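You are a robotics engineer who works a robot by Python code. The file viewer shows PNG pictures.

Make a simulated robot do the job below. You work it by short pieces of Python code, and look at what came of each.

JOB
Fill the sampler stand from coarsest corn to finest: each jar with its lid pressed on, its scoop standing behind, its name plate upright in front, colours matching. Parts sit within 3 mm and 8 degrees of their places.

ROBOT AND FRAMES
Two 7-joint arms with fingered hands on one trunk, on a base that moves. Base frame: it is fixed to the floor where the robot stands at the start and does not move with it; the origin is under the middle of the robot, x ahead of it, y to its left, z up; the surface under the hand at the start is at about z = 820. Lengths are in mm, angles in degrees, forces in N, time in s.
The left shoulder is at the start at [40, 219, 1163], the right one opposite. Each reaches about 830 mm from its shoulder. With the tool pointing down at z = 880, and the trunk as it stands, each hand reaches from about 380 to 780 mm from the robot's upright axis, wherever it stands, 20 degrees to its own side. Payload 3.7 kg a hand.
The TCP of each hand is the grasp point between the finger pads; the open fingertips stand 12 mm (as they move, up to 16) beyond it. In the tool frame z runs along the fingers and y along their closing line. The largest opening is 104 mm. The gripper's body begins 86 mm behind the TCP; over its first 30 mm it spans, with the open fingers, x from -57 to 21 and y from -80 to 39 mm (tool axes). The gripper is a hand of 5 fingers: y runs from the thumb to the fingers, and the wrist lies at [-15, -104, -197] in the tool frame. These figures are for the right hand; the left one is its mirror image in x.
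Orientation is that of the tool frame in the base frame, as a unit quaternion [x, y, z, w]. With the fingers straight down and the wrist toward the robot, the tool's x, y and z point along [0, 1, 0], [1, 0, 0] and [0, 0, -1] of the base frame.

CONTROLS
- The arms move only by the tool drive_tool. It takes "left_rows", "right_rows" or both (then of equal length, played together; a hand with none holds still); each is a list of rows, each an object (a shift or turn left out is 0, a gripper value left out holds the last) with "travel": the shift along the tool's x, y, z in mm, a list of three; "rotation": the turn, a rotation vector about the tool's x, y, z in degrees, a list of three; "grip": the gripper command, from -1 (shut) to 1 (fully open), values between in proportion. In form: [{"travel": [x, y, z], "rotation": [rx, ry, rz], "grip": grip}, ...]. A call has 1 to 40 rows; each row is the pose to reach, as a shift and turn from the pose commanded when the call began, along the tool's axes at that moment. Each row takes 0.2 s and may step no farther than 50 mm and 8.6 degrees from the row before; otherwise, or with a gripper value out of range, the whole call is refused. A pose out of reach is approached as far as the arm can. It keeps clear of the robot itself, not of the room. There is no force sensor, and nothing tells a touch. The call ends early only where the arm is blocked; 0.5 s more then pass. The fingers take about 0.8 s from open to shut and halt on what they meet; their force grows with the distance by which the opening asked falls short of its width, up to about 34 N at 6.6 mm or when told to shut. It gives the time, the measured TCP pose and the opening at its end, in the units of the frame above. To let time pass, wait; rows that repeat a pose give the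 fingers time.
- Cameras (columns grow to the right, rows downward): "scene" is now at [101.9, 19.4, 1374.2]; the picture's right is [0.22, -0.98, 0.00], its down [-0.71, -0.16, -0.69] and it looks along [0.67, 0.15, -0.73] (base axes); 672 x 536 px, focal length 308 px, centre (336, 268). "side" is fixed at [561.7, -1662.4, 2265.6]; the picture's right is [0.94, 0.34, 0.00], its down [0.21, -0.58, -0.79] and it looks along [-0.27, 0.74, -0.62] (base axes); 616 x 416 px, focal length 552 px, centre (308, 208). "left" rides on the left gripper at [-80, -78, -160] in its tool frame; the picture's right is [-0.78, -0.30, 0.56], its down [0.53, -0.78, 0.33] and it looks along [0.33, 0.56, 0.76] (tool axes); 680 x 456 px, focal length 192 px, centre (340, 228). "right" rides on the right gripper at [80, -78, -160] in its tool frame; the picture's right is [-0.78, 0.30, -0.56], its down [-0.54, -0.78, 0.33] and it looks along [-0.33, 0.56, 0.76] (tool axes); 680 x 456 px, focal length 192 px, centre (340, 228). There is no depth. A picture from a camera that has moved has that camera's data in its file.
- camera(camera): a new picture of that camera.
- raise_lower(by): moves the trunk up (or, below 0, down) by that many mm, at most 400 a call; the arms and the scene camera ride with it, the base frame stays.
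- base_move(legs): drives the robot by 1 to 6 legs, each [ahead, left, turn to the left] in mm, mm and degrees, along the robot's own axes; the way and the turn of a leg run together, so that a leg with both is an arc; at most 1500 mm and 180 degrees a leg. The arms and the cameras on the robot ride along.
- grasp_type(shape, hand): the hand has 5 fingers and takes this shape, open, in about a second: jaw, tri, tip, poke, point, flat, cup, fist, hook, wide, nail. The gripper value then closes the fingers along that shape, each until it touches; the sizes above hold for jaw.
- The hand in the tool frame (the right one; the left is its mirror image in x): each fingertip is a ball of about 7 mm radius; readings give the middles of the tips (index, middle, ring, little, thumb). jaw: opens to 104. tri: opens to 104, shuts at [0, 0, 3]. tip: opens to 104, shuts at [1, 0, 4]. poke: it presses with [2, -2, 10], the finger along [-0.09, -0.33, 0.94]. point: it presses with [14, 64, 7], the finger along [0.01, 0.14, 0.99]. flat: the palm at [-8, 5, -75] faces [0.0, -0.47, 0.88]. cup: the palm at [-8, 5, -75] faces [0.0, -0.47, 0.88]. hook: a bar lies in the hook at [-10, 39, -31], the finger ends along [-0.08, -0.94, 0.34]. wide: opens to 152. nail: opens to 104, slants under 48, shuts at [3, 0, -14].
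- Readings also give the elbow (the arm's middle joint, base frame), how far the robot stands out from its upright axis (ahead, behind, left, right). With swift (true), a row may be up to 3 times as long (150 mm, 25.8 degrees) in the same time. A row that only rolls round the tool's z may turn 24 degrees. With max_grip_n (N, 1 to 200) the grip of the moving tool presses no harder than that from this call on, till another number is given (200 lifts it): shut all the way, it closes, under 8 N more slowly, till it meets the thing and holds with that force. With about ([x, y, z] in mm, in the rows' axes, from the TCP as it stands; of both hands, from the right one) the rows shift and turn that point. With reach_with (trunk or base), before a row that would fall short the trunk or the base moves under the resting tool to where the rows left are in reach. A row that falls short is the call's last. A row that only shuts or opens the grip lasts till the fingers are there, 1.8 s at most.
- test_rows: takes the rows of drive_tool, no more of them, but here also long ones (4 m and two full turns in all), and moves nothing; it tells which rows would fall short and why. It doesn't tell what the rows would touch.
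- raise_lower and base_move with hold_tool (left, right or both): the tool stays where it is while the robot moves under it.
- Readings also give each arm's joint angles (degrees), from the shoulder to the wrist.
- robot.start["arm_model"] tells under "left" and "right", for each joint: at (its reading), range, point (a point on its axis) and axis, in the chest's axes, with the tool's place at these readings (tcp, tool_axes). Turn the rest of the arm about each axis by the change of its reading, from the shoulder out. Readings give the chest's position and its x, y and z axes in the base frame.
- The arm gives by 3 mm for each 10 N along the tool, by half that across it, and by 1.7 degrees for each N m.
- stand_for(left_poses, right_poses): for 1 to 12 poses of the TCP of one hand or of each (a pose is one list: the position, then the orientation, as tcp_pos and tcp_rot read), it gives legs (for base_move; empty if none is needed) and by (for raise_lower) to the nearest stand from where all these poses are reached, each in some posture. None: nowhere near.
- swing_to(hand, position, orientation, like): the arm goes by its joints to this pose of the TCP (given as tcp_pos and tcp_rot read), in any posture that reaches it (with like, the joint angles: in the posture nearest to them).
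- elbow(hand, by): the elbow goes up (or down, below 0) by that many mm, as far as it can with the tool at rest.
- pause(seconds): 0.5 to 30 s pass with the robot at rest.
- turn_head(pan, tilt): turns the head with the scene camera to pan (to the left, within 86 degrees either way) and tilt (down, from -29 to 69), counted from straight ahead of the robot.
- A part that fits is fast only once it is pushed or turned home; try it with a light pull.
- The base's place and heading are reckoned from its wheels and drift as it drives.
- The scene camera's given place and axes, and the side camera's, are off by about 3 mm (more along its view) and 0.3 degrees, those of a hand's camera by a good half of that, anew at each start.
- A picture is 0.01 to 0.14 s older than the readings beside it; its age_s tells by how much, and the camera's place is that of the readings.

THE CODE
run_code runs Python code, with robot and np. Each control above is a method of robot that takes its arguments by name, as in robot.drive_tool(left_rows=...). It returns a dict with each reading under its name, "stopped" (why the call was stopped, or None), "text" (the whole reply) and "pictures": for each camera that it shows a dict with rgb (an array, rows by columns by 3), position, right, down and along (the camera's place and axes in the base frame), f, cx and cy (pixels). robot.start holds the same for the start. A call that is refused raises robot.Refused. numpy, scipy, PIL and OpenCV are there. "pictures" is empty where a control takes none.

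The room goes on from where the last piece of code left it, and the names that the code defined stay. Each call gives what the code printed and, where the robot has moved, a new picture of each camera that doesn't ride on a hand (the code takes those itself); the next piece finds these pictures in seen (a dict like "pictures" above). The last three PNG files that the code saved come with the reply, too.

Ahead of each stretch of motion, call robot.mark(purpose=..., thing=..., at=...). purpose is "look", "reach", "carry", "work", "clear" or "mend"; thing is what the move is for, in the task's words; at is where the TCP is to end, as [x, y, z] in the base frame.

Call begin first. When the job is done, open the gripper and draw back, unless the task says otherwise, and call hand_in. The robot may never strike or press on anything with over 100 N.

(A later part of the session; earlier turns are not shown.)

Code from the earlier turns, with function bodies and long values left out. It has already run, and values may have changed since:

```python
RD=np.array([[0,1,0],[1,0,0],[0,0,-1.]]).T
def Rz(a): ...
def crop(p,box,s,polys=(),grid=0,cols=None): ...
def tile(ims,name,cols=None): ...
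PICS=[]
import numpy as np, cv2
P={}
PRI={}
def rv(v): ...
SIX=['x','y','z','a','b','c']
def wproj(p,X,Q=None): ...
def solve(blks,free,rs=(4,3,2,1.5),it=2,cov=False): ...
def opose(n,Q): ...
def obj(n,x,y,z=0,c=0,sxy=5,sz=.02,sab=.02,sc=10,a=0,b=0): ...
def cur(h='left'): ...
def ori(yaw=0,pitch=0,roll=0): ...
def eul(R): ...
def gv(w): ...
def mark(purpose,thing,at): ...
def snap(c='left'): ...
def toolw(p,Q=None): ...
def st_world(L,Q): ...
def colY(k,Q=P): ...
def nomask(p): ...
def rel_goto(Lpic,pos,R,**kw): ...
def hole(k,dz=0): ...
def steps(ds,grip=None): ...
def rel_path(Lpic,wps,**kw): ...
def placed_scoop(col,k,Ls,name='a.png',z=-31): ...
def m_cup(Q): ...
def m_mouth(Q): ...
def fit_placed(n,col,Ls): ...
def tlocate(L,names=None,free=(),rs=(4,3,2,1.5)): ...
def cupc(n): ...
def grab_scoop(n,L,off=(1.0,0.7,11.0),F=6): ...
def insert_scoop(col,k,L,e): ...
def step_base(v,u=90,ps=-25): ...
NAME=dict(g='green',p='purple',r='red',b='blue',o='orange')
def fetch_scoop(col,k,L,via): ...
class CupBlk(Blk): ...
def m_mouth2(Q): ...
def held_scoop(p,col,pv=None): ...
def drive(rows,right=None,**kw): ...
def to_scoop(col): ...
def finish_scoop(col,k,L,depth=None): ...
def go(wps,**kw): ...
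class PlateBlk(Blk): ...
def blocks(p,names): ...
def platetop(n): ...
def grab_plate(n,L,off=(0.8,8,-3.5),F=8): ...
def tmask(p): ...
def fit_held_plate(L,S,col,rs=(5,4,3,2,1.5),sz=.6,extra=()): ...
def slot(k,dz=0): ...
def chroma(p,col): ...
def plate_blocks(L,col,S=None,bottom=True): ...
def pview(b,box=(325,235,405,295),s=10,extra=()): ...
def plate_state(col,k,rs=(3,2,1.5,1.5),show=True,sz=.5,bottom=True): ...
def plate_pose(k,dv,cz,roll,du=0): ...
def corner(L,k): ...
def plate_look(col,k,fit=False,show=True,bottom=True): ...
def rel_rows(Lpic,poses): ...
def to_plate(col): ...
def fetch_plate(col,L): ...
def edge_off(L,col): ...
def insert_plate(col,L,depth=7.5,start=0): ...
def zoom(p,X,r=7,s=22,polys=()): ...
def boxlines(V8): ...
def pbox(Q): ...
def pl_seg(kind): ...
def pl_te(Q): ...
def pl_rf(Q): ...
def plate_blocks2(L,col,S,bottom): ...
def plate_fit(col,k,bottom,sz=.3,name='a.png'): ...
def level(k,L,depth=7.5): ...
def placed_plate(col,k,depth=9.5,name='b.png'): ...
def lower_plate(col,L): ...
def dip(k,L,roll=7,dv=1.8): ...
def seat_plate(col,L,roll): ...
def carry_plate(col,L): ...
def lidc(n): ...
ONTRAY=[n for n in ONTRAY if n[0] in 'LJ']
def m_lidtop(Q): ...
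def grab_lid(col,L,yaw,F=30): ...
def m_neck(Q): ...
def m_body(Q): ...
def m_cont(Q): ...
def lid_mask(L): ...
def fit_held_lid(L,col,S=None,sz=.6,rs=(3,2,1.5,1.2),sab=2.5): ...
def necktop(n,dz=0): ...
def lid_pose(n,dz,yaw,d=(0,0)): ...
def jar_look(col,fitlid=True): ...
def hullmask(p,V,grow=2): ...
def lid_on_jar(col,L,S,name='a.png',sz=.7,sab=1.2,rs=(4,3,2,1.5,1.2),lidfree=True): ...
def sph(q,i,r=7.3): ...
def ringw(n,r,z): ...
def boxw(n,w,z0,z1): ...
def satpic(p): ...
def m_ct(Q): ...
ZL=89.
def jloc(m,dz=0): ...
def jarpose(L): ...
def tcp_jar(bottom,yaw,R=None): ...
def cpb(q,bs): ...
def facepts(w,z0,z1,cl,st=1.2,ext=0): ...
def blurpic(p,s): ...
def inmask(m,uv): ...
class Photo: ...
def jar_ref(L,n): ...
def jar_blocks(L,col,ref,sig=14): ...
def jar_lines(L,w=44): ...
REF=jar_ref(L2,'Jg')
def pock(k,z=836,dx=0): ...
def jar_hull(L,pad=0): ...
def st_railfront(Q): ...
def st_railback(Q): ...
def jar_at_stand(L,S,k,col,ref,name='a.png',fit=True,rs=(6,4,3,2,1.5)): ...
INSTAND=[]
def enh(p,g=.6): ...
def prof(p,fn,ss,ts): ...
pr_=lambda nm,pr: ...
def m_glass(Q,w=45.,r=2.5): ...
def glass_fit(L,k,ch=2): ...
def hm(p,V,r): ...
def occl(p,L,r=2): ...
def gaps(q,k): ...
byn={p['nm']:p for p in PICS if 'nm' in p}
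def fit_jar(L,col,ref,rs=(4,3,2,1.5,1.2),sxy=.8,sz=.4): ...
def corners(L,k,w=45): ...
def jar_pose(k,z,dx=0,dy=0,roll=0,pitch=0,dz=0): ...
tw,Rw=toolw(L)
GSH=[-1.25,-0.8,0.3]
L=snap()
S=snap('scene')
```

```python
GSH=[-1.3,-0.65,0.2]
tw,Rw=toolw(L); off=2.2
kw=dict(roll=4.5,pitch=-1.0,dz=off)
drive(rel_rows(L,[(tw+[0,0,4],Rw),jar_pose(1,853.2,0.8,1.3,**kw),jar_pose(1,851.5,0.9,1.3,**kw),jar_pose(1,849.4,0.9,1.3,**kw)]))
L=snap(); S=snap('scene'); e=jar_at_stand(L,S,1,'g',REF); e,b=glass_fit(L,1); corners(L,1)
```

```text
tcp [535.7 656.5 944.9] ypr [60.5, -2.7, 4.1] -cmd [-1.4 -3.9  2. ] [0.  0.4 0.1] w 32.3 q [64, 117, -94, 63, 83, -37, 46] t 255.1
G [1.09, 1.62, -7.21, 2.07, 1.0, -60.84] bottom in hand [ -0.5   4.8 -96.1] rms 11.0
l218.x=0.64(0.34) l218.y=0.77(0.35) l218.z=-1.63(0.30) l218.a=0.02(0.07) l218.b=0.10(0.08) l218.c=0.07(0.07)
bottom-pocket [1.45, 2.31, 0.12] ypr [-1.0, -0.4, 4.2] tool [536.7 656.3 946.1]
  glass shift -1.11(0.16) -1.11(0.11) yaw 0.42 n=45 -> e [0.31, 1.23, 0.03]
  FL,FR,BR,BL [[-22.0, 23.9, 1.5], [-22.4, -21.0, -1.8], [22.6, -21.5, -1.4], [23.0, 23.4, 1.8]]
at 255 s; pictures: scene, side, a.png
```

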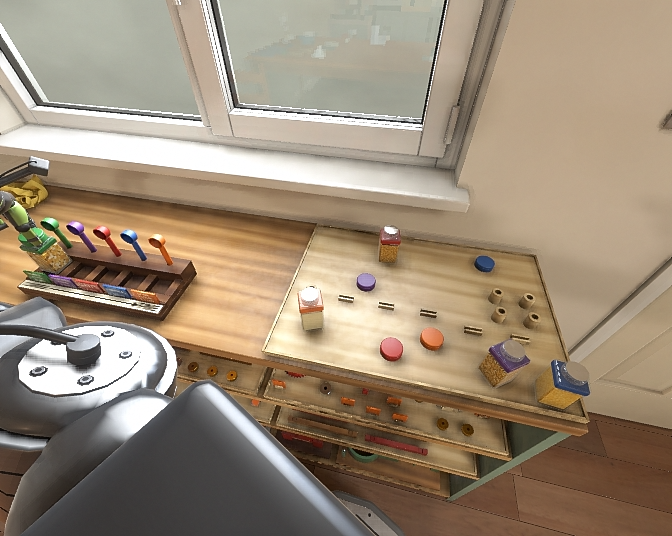

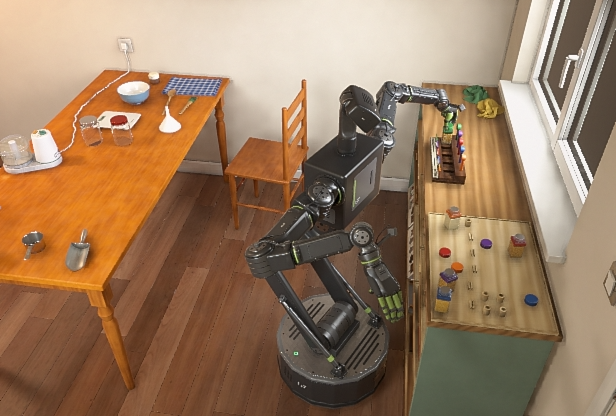

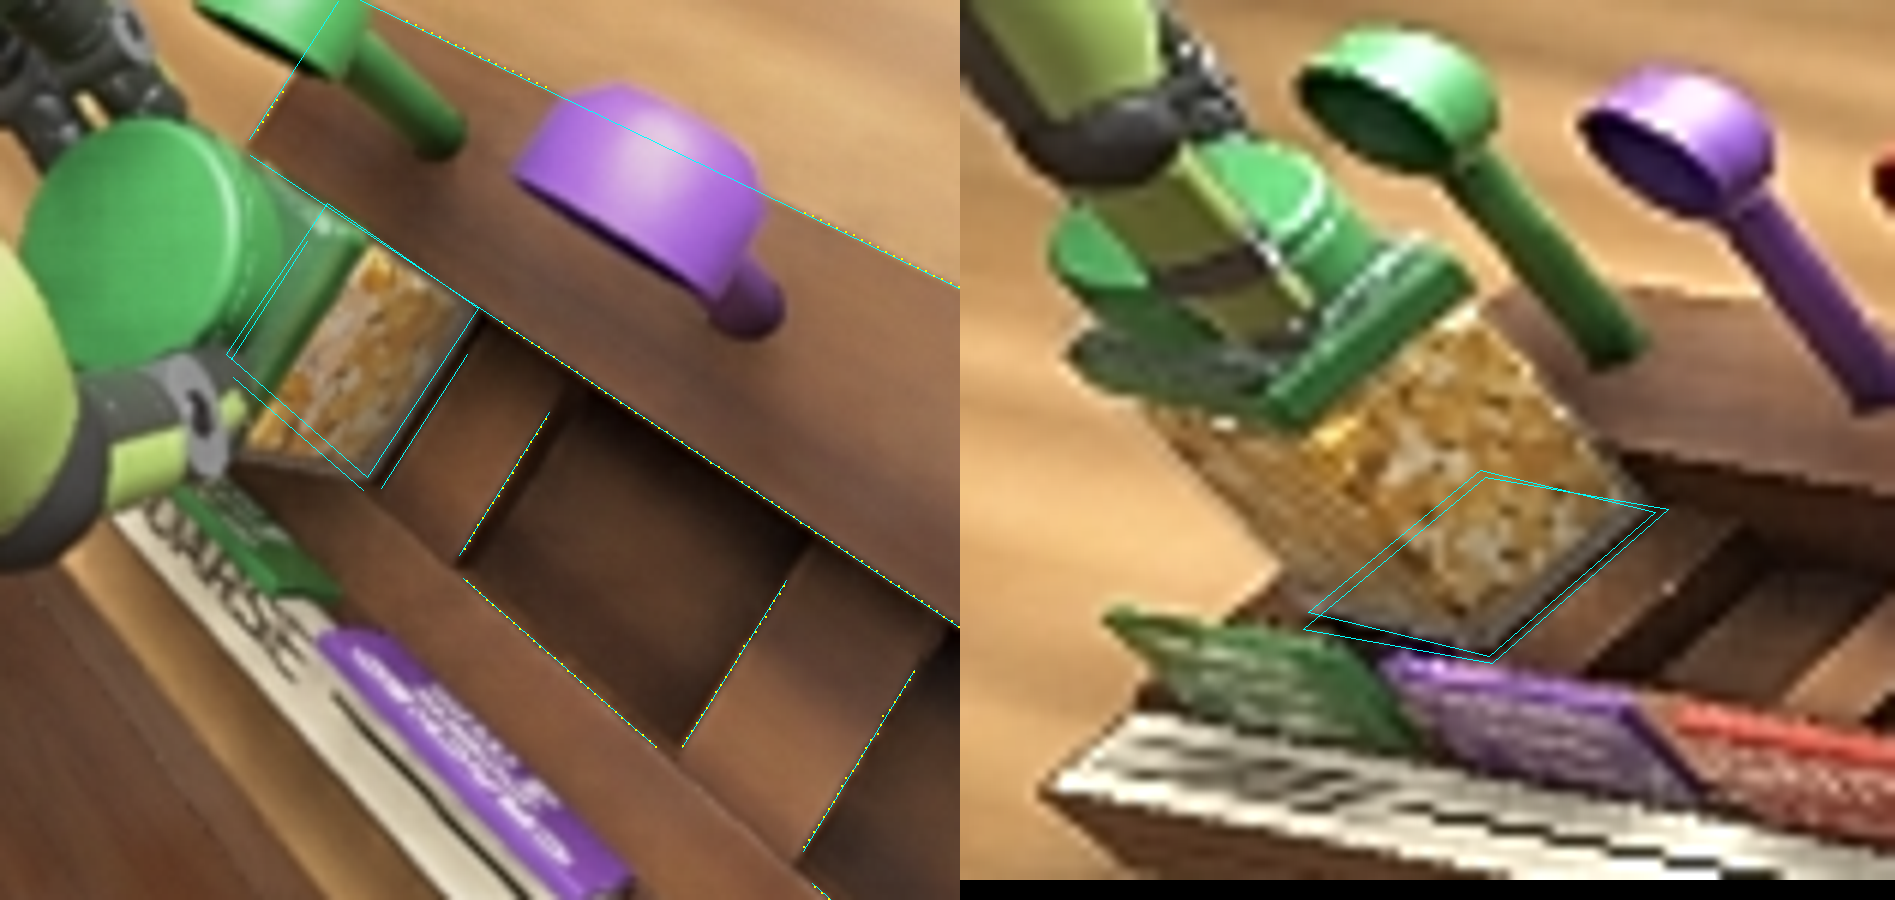

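```python
off=0.6
drive(rel_rows(L,[jar_pose(1,849.7,0.6,-1.6,roll=4,pitch=-.5,dz=off),jar_pose(1,848.5,0.6,-1.8,roll=3.5,pitch=-.5,dz=off),jar_pose(1,845,0.4,-1.4,roll=2.5,pitch=-.4,dz=off)]))
L=snap(); S=snap('scene'); e=jar_at_stand(L,S,1,'g',REF); corners(L,1)
```

```text
tcp [537.4 656.7 941.4] ypr [61.3, -2.7, 2.8] -cmd [-0.1 -3.4  2.8] [0.3 0.3 0.1] w 32.1 q [65, 116, -95, 62, 85, -38, 45] t 256.1
G [1.2, 2.18, -7.21, 2.87, 0.86, -61.64] bottom in hand [ -0.1   6.6 -96.1] rms 10.9
l220.x=-0.74(0.34) l220.y=0.98(0.35) l220.z=-1.81(0.30) l220.a=-0.10(0.08) l220.b=-0.01(0.08) l220.c=0.01(0.07)
bottom-pocket [1.17, 0.57, -4.5] ypr [-1.0, 0.1, 3.4] tool [537.8 655.5 941.6]
  FL,FR,BR,BL [[-22.2, 22.2, -3.2], [-22.7, -22.7, -5.9], [22.3, -23.2, -5.9], [22.8, 21.7, -3.3]]
at 256 s; pictures: scene, side, a.png
```

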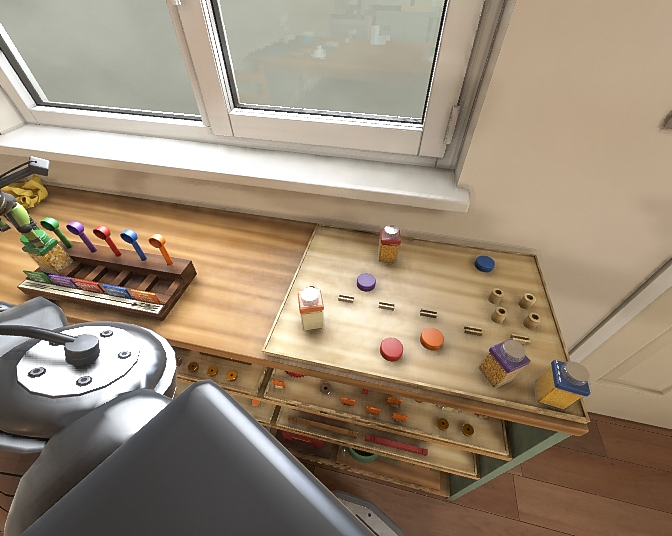

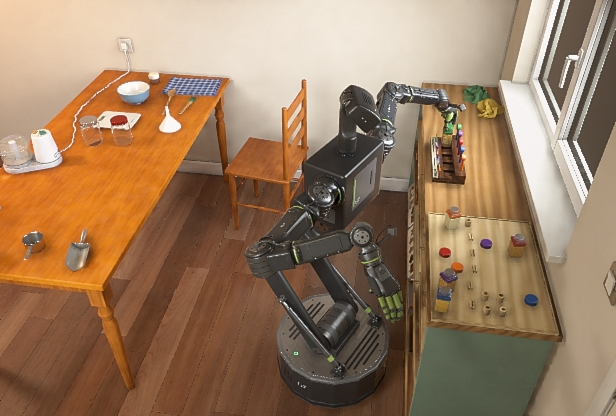

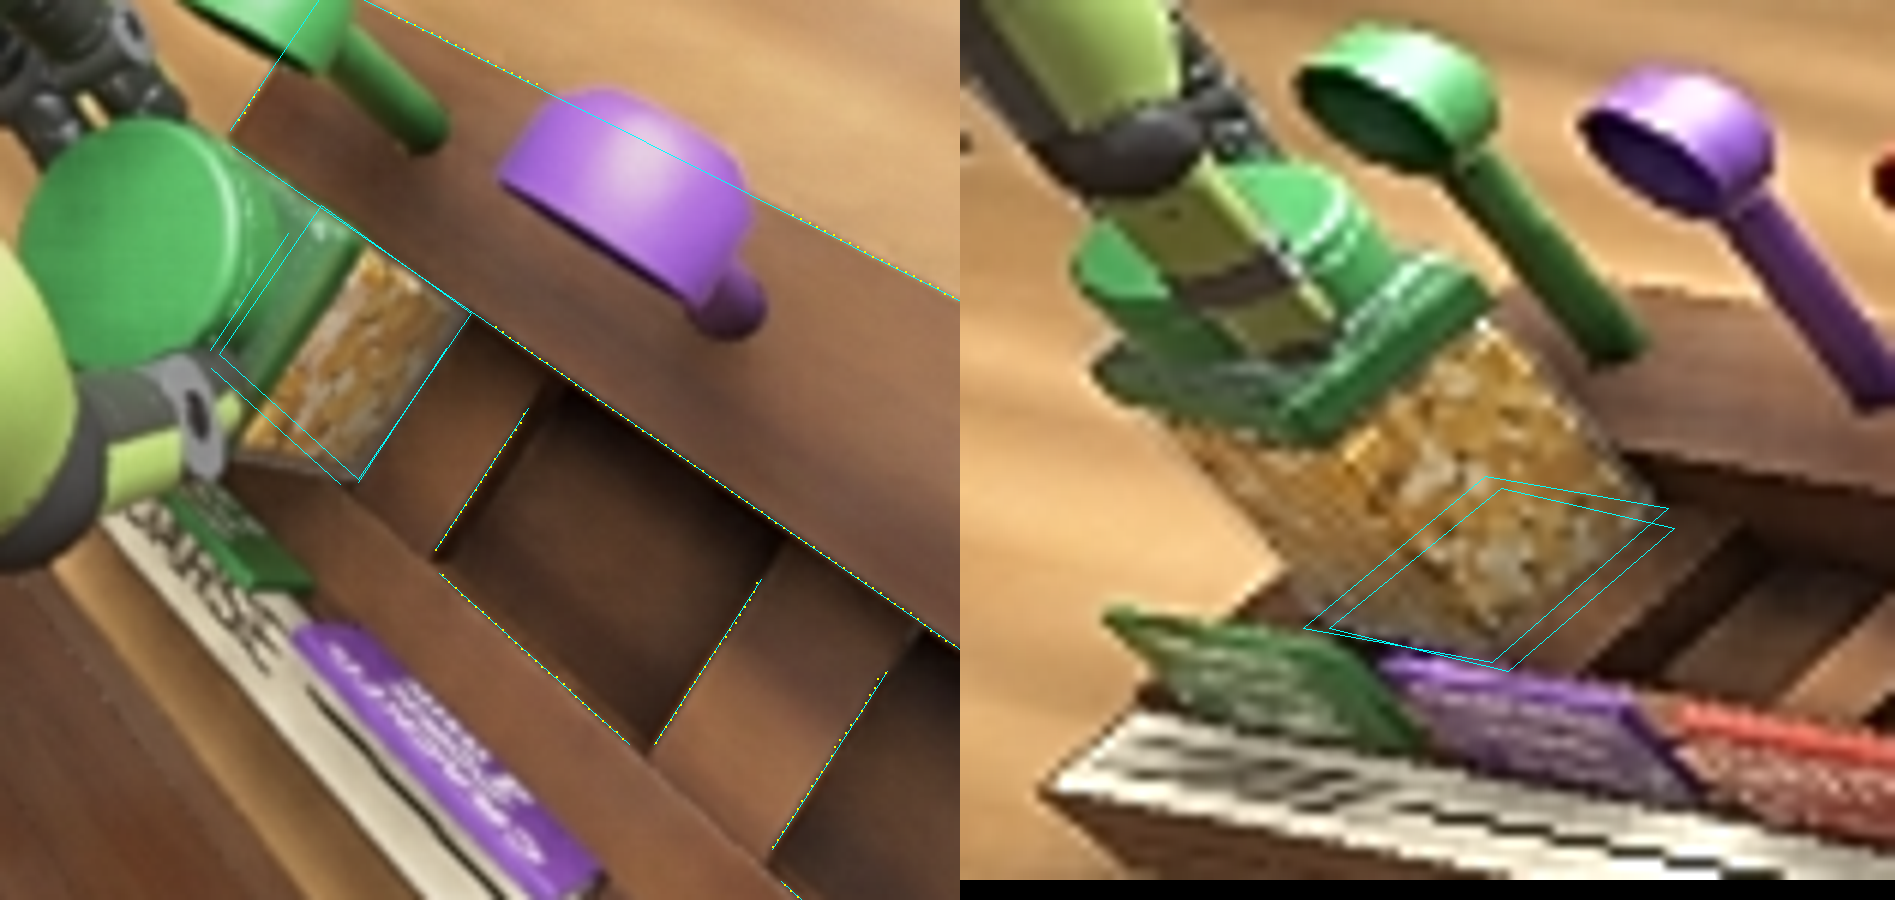

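```python
P['G.y']=1.5; P['G.a']=2.2; P['G.c']=-61.0
mark('carry','green jar',jar_pose(1,836)[0])
drive(rel_rows(L,[jar_pose(1,842.5,0,0,roll=1,dz=1.2),jar_pose(1,838.5,0,0,dz=1.2),jar_pose(1,835.0,0,0,dz=1.2)]))
L=snap(); S=snap('scene'); e=jar_at_stand(L,S,1,'g',REF); corners(L,1)
```

```text
tcp [536.7 662.7 932.3] ypr [61.3, -2.2, -0.6] -cmd [-0.3 -3.4  2.9] [ 0.   0.3 -0.2] w 32.1 q [69, 114, -97, 54, 93, -40, 36] t 256.9
G [1.02, 1.39, -7.21, 2.63, 0.33, -60.83] bottom in hand [  0.5   5.5 -96.1] rms 10.9
l222.x=0.32(0.33) l222.y=0.46(0.34) l222.z=-1.89(0.30) l222.a=-0.03(0.08) l222.b=0.09(0.08) l222.c=0.01(0.07)
bottom-pocket [0.95, 1.44, -13.67] ypr [-0.3, 0.2, 0.4] tool [537.1 662.1 932.7]
  FL,FR,BR,BL [[-22.7, 22.8, -13.5], [-22.6, -22.2, -13.8], [22.4, -22.1, -13.9], [22.3, 22.9, -13.6]]
at 257 s; pictures: scene, side, a.png
```

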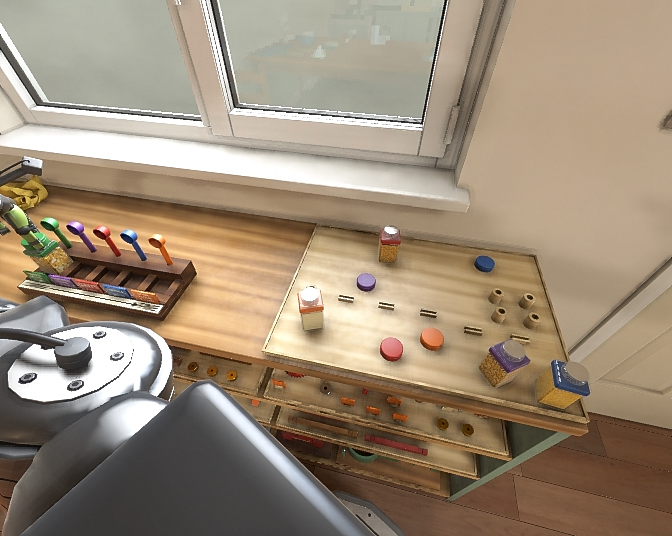

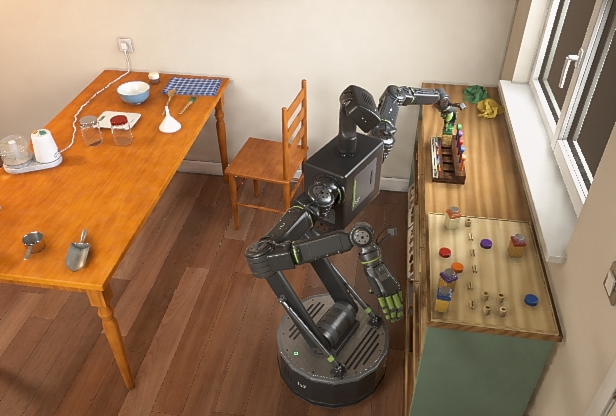

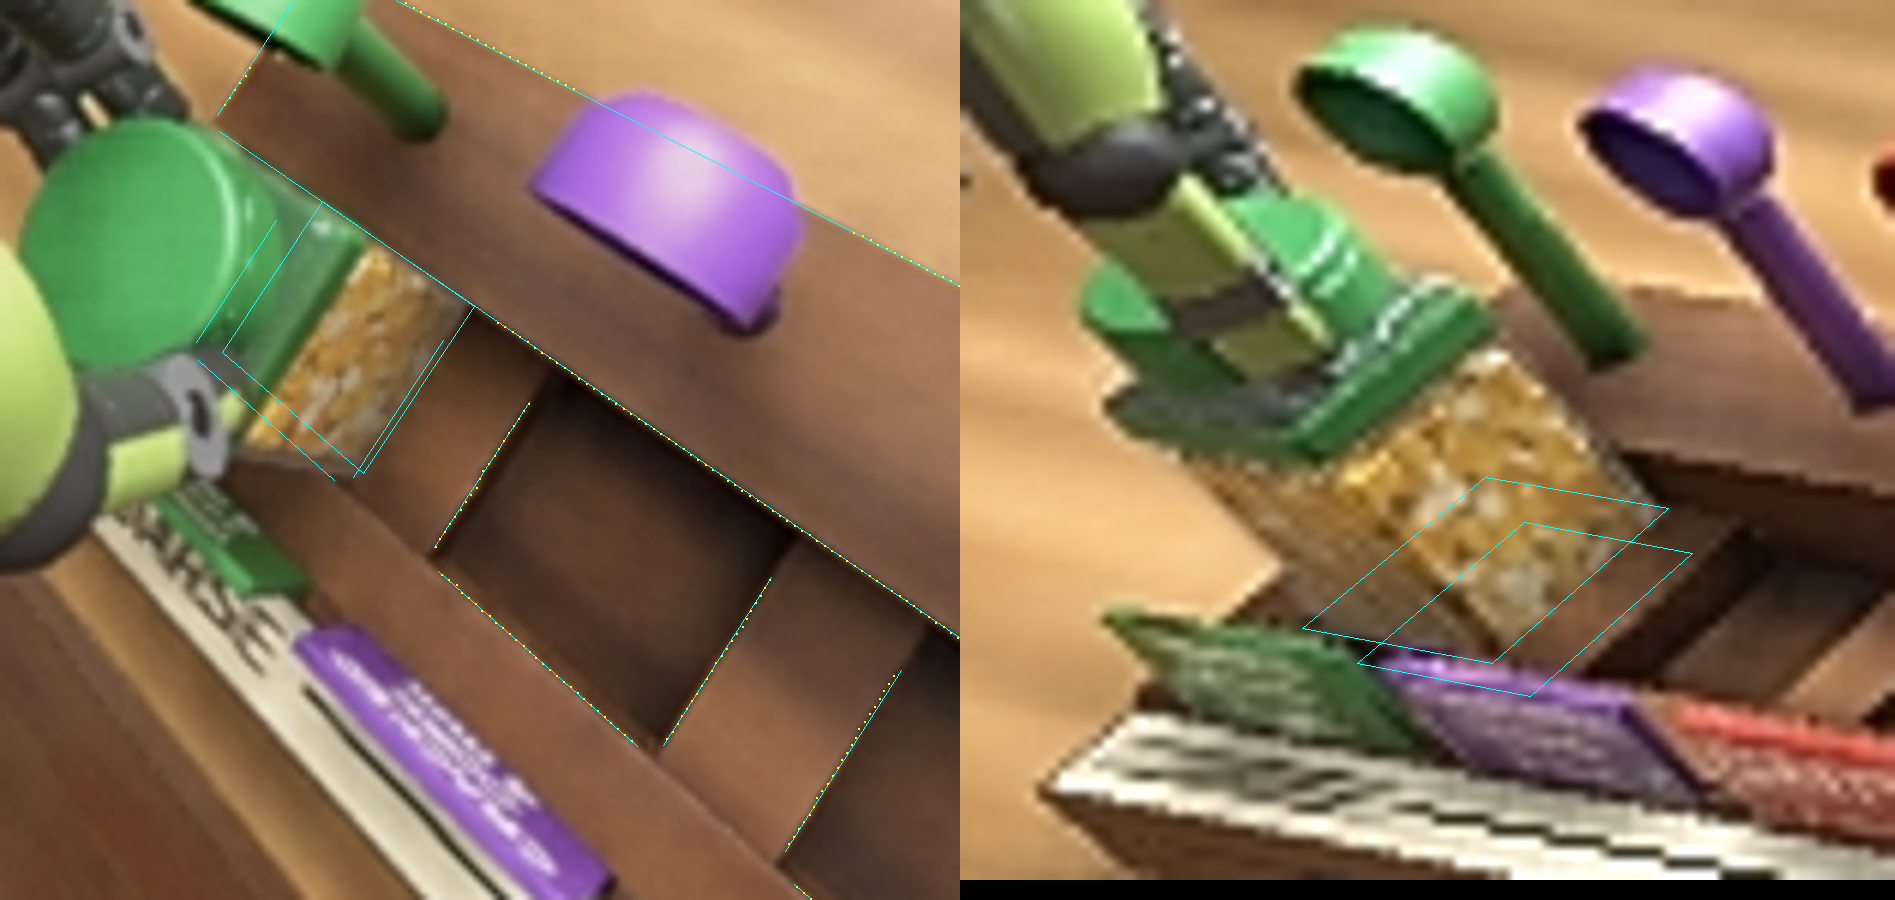

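```python
Lseat1=L
def release_jar(k,col,w=47):
    p=cur()[0]; mark('clear',NAME[col]+' jar',p+[0,0,50])
    rows=[dict(steps([[0,0,1.2]])[0],grip=gv(w))]+steps([[0,0,5],[-1,0,20],[-5,-8,48]])
    drive(rows); INSTAND.append(k)
release_jar(1,'g')
L=snap(); S=snap('scene'); Lrel=L
hv=lidc('Lp')+[0,0,50]
mark('reach','purple lid',lidc('Lp')+[0,0,15.5])
ok=go([([528,480,1002],ori(58)),([560,300,1005],ori(50)),([650,90,980],ori(32)),(hv+[0,8,30],ori(25)),(hv,None)],width=60,blend=50)
c=wproj(S,pock(1,880)).astype(int)
tile([crop(Lrel,(300,215,480,375),5),crop(S,(0,c[1]-45,95,c[1]+40),9)],'a.png')
L=snap(); 
```

```text
tcp [533.1 653.2 978.8] ypr [61.3, -2.2, -0.6] -cmd [ 1.4 -5.   1.4] [ 0.   0.3 -0.2] w 48.1 q [65, 118, -87, 59, 90, -46, 37] t 258.3
tcp [663.3 -54.1 876.4] ypr [25.2, -0.2, 0.1] -cmd [-1.  -2.5  0.6] [ 0.1  0.1 -0. ] w 58.6 q [50, 46, -56, 108, 28, -106, 93] t 263.4
at 263 s; pictures: scene, side, a.png
```

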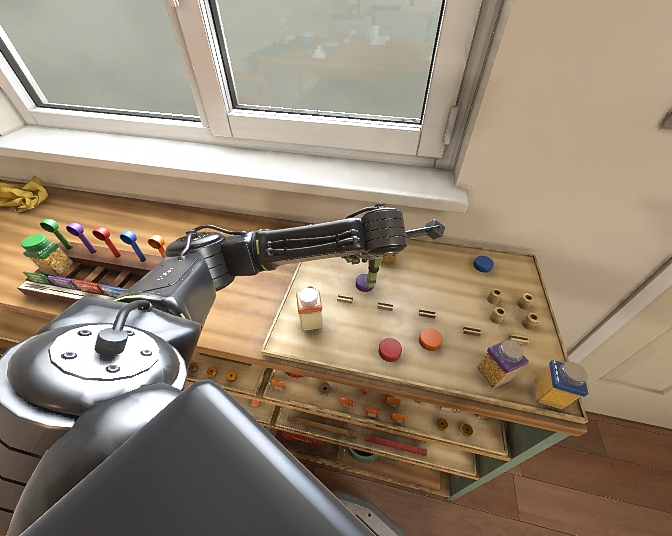

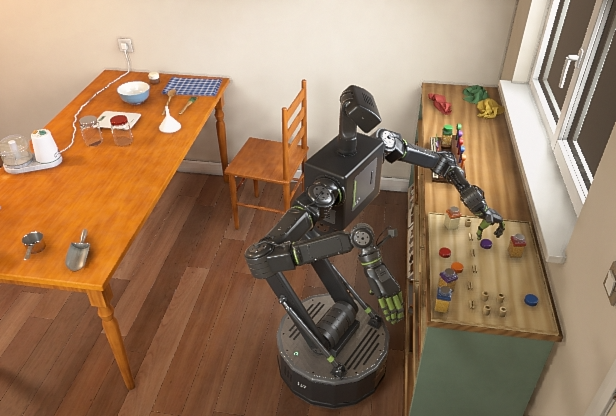

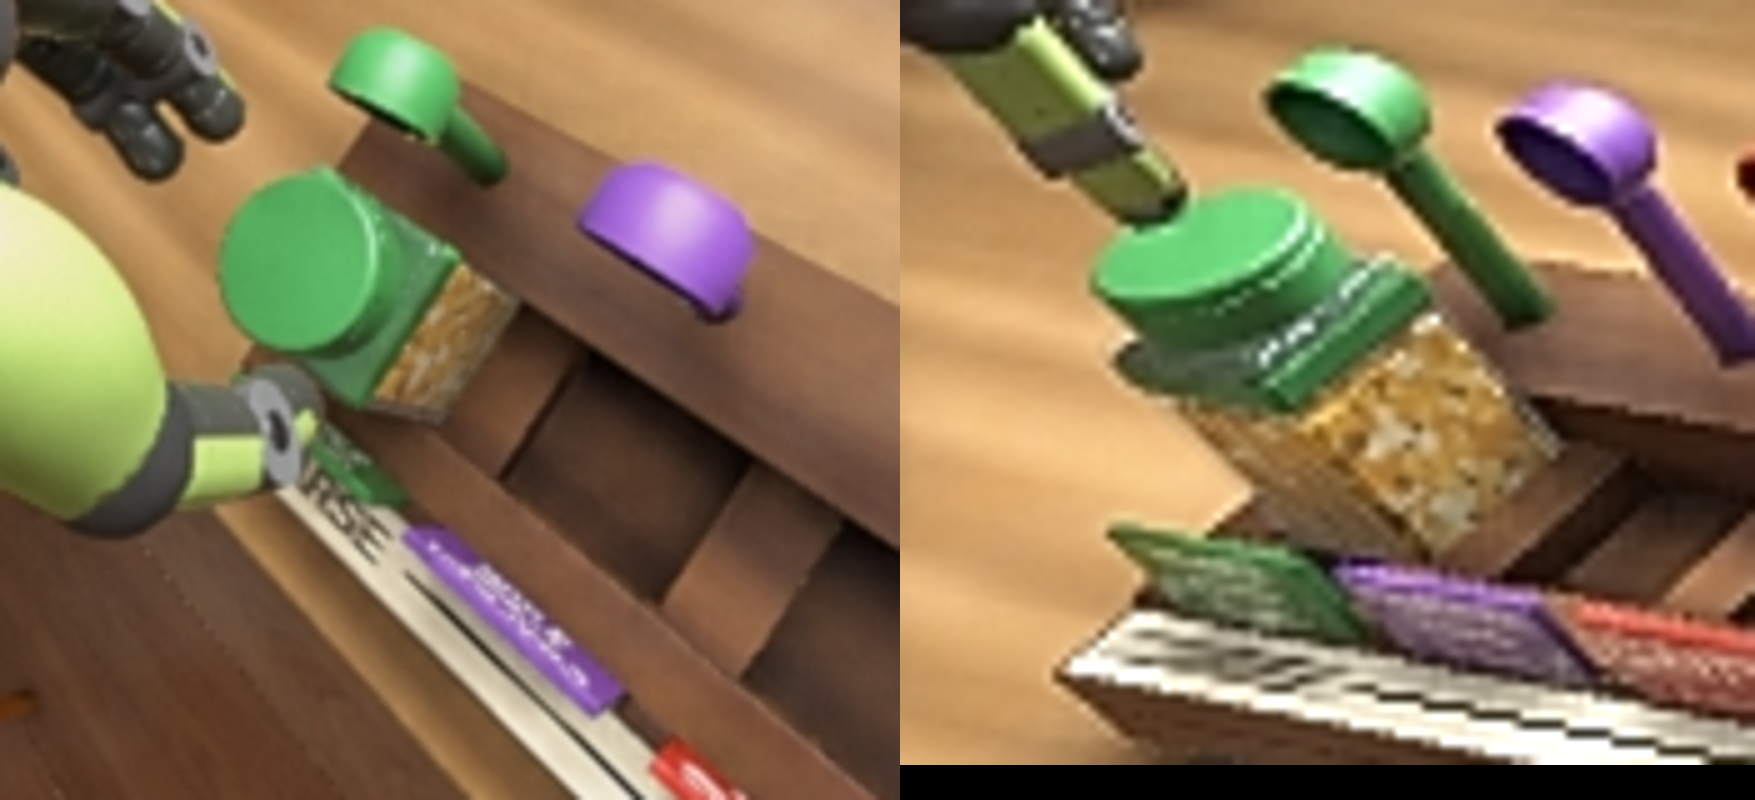

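```python
def around_lid(col,L,yaw,h=15.5):
    n='L'+col; tlocate(L,free=(n,)); tgt=lidc(n)+[0,0,h]+Rz(yaw)@[-0.2,0.,0]
    drive(rel_goto(L,tgt,ori(yaw),n=4))
    L=snap(); tlocate(L); e=tgt-toolw(L)[0]; print('err',e.round(2),eul(toolw(L)[1])); return L,e
def close_lid(col,e,F=25):
    n='L'+col
    rows=steps([e]) if np.abs(e).max()>1 else []
    if rows: drive(rows)
    drive([dict(grip=-1.0)],max_grip_n=F)
    L2_=snap(); ONTRAY.remove(n); tlocate(L2_); tw,Rw=toolw(L2_); U=Rw@RD.T
    obj('H',0,0,(U.T@(lidc(n)-tw))[2]); b=fit_held_lid(L2_,col,sz=.3,sab=.3)
    mark('carry',NAME[col]+' lid',lidc('J'+col)+[0,0,95])
    return L2_
L,e=around_lid('p',L,25)
tile([crop(L,(290,200,430,330),6)],'a.png')
```

```text
l226.x=0.82 l226.y=-0.17 l226.z=-0.69 l226.a=-0.23 l226.b=0.17 l226.c=0.20
Lp.x=662.63 Lp.y=-57.35 Lp.z=-0.00 Lp.a=-0.00 Lp.b=0.00 Lp.c=-0.00
tool [663.  -55.1 875.5] [25.3  0.1  0.1]
tcp [662.8 -56.1 841. ] ypr [24.8, -0.1, 0.2] -cmd [-1.1 -2.1 -1. ] [ 0.3  0.3 -0.1] w 58.6 q [47, 45, -57, 106, 24, -102, 94] t 264.5
l227.x=0.25 l227.y=0.11 l227.z=0.34 l227.a=0.02 l227.b=0.03 l227.c=0.05
tool [662.2 -57.7 841.2] [24.9 -0.1  0.2]
err [0.3 0.3 0.4] [24.9 -0.1  0.2]
at 265 s; pictures: scene, side, a.png
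```

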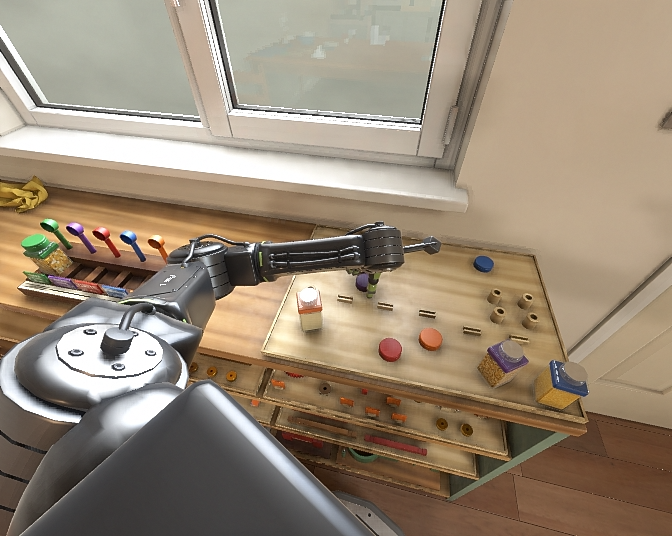

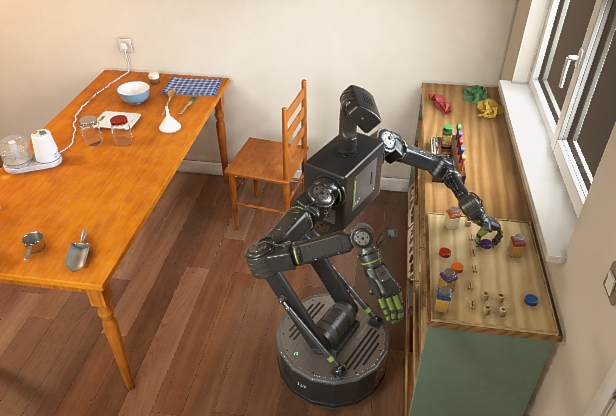

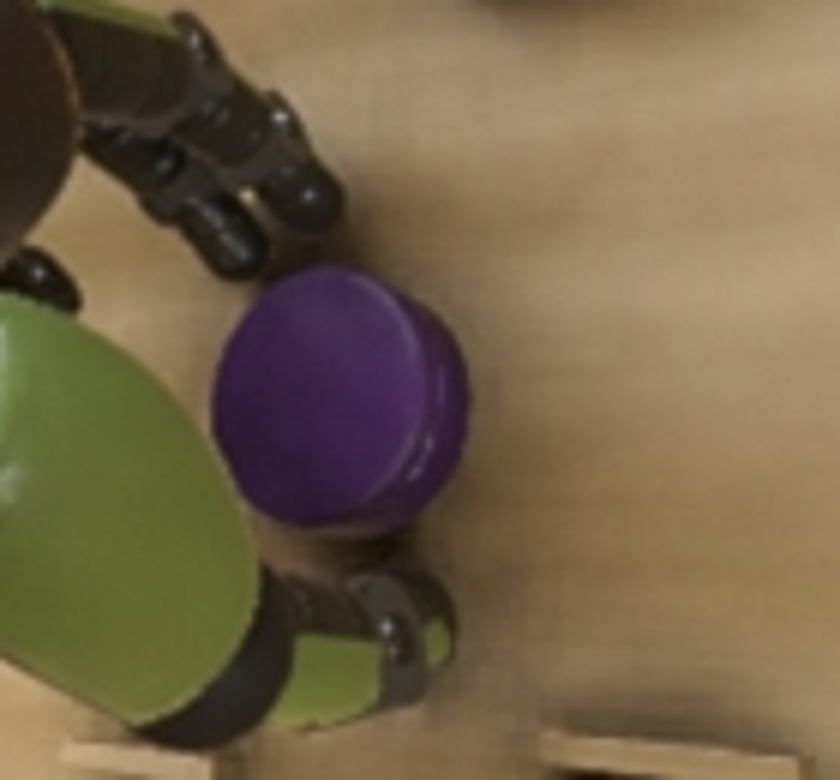

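```python
Lpre=L
Lg_=close_lid('p',e)
yaw=P['Jp.c']+60-90; print(yaw)
hv,Rh=lid_pose('Jp',22,yaw)
p0=cur()[0]
ok=go([(p0+[-4,-6,50],None),([560,-225,968],ori(12)),(hv+[6,10,12],Rh),(hv,None)],blend=45)
L=snap(); S=snap('scene')
tile([crop(q,(315,230,390,305),7) for q in (Lpre,Lg_,L)],'b.png')
e=lid_on_jar('p',L,S,sab=.5)
```

```text
tcp [662.8 -55.9 841.4] ypr [24.9, -0.2, 0.3] -cmd [-1.1 -1.9 -0.6] [ 0.4  0.2 -0. ] w 38.2 q [47, 45, -57, 106, 24, -102, 94] t 265.8
l228.x=0.25 l228.y=0.37 l228.z=0.15 l228.a=0.05 l228.b=0.01 l228.c=0.04
tool [662.  -57.5 841.7] [24.9 -0.2  0.2]
H.x=0.95(0.20) H.y=0.82(0.16) H.z=-15.50(0.28) H.a=0.03(0.29) H.b=0.03(0.29) H.c=-0.00(0.01)
4.883739409709008
tcp [ 496.3 -322.9  959.1] ypr [4.7, 0.0, -0.3] -cmd [-1.8 -2.4  0.3] [ 0.1  0.2 -0.2] w 34.1 q [96, 6, -98, 99, 64, -102, 122] t 268.6
H.x=0.68(0.29) H.y=0.05(0.25) H.z=-14.79(0.43) H.a=-0.04(0.48) H.b=0.04(0.49) H.c=-0.00(0.01)
l229.x=0.23(0.47) l229.y=-0.44(0.46) l229.z=-1.26(0.52) l229.a=0.03(0.11) l229.b=-0.00(0.11) l229.c=-0.00(0.11)
lid-neck [-0.5, -2.2, 25.57] ypr [ 4.8  0.1 -0.4] tool z 959.7
at 269 s; pictures: scene, side, b.png, a.png
```

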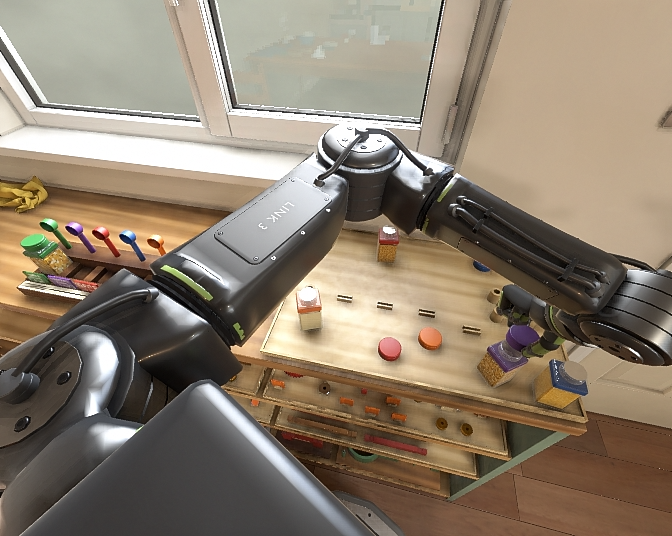

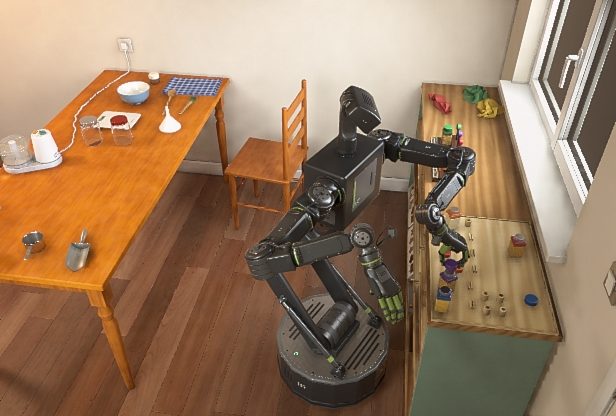

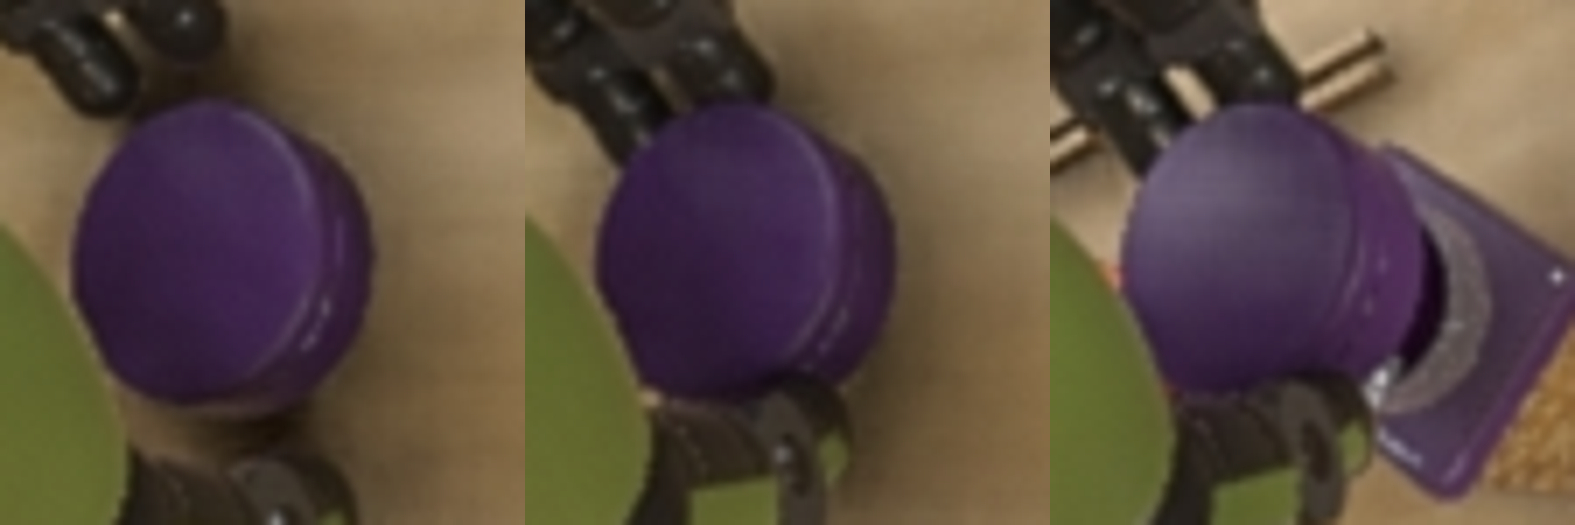

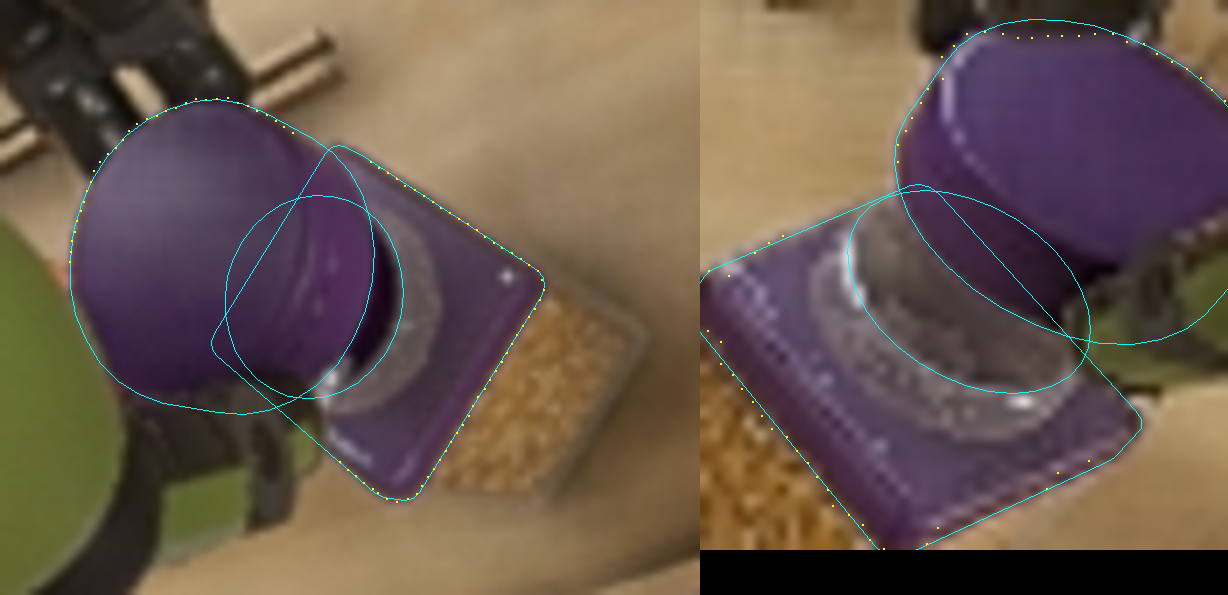

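```python
d=np.array([0,0,3.])-e
drive(steps([d*[.6,.6,.35],d*[1,1,.8],d]))
L=snap(); S=snap('scene'); e=lid_on_jar('p',L,S,sab=.5,sz=.3)
```

```text
tcp [ 498.5 -323.   936.3] ypr [4.7, 0.0, -0.3] -cmd [-0.2 -4.6  0. ] [ 0.1  0.2 -0.2] w 33.2 q [94, 6, -99, 99, 61, -101, 123] t 269.5
H.x=0.68(0.22) H.y=-0.08(0.25) H.z=-14.71(0.27) H.a=-0.07(0.49) H.b=0.01(0.49) H.c=-0.00(0.01)
l231.x=0.19(0.45) l231.y=0.37(0.43) l231.z=-0.71(0.50) l231.a=-0.03(0.11) l231.b=0.01(0.11) l231.c=-0.01(0.11)
lid-neck [-0.64, -0.57, 2.78] ypr [ 4.8 -0.  -0.5] tool z 936.8
at 270 s; pictures: scene, side, a.png
```

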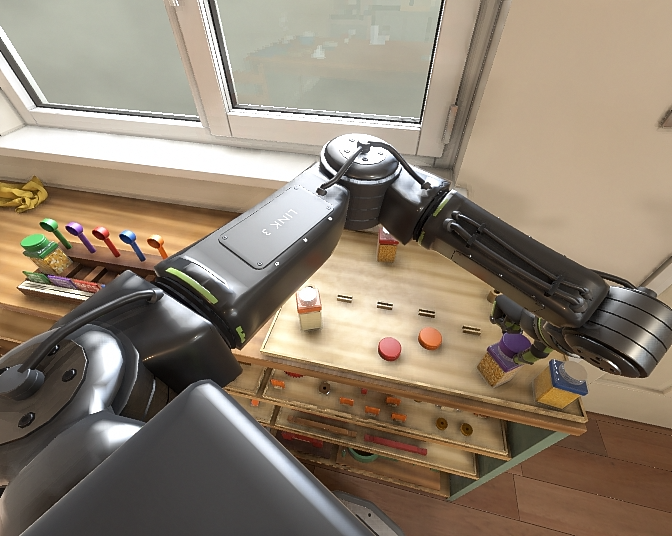

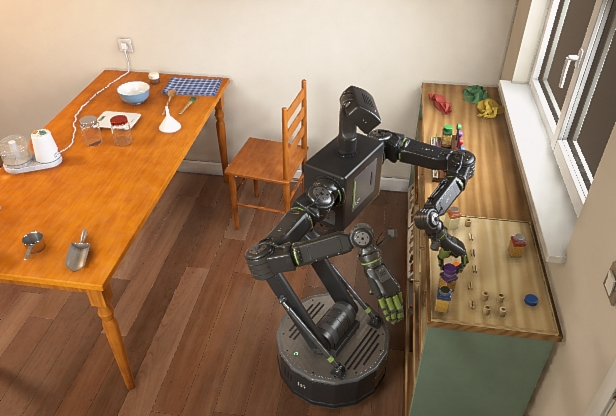

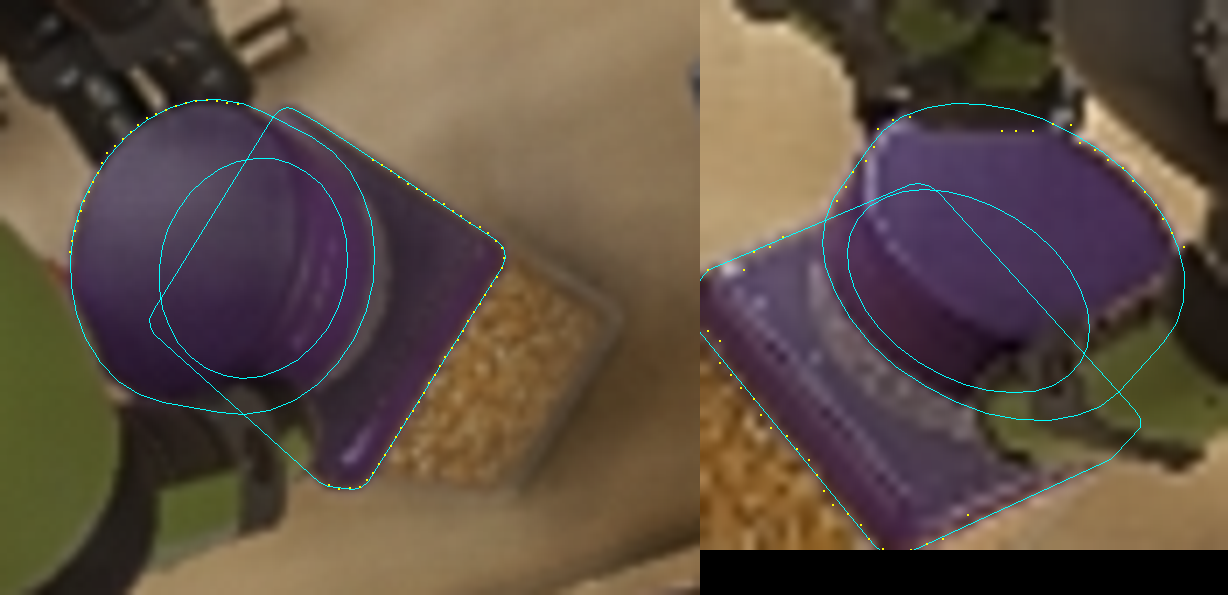

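```python
Lref=L; 
d=-e*[1,1,0]
drive(steps([d+[0,0,-1.2],d+[0,0,-5],d+[0,0,-10.5]]))
L=snap(); S=snap('scene'); e=lid_on_jar('p',L,S,sab=.5,sz=.3)
```

```text
tcp [ 498.3 -321.4  925.4] ypr [4.7, 0.0, -0.3] -cmd [-1.1 -3.6 -0.4] [ 0.1  0.2 -0.2] w 33.3 q [93, 6, -100, 99, 60, -100, 123] t 270.5
H.x=0.82(0.23) H.y=-0.28(0.28) H.z=-14.74(0.27) H.a=-0.13(0.49) H.b=0.03(0.49) H.c=-0.00(0.01)
l233.x=0.65(0.44) l233.y=0.09(0.42) l233.z=0.04(0.54) l233.a=-0.01(0.11) l233.b=0.04(0.11) l233.c=-0.02(0.11)
lid-neck [0.71, -0.42, -8.18] ypr [ 4.8  0.1 -0.6] tool z 925.9
at 271 s; pictures: scene, side, a.png
```

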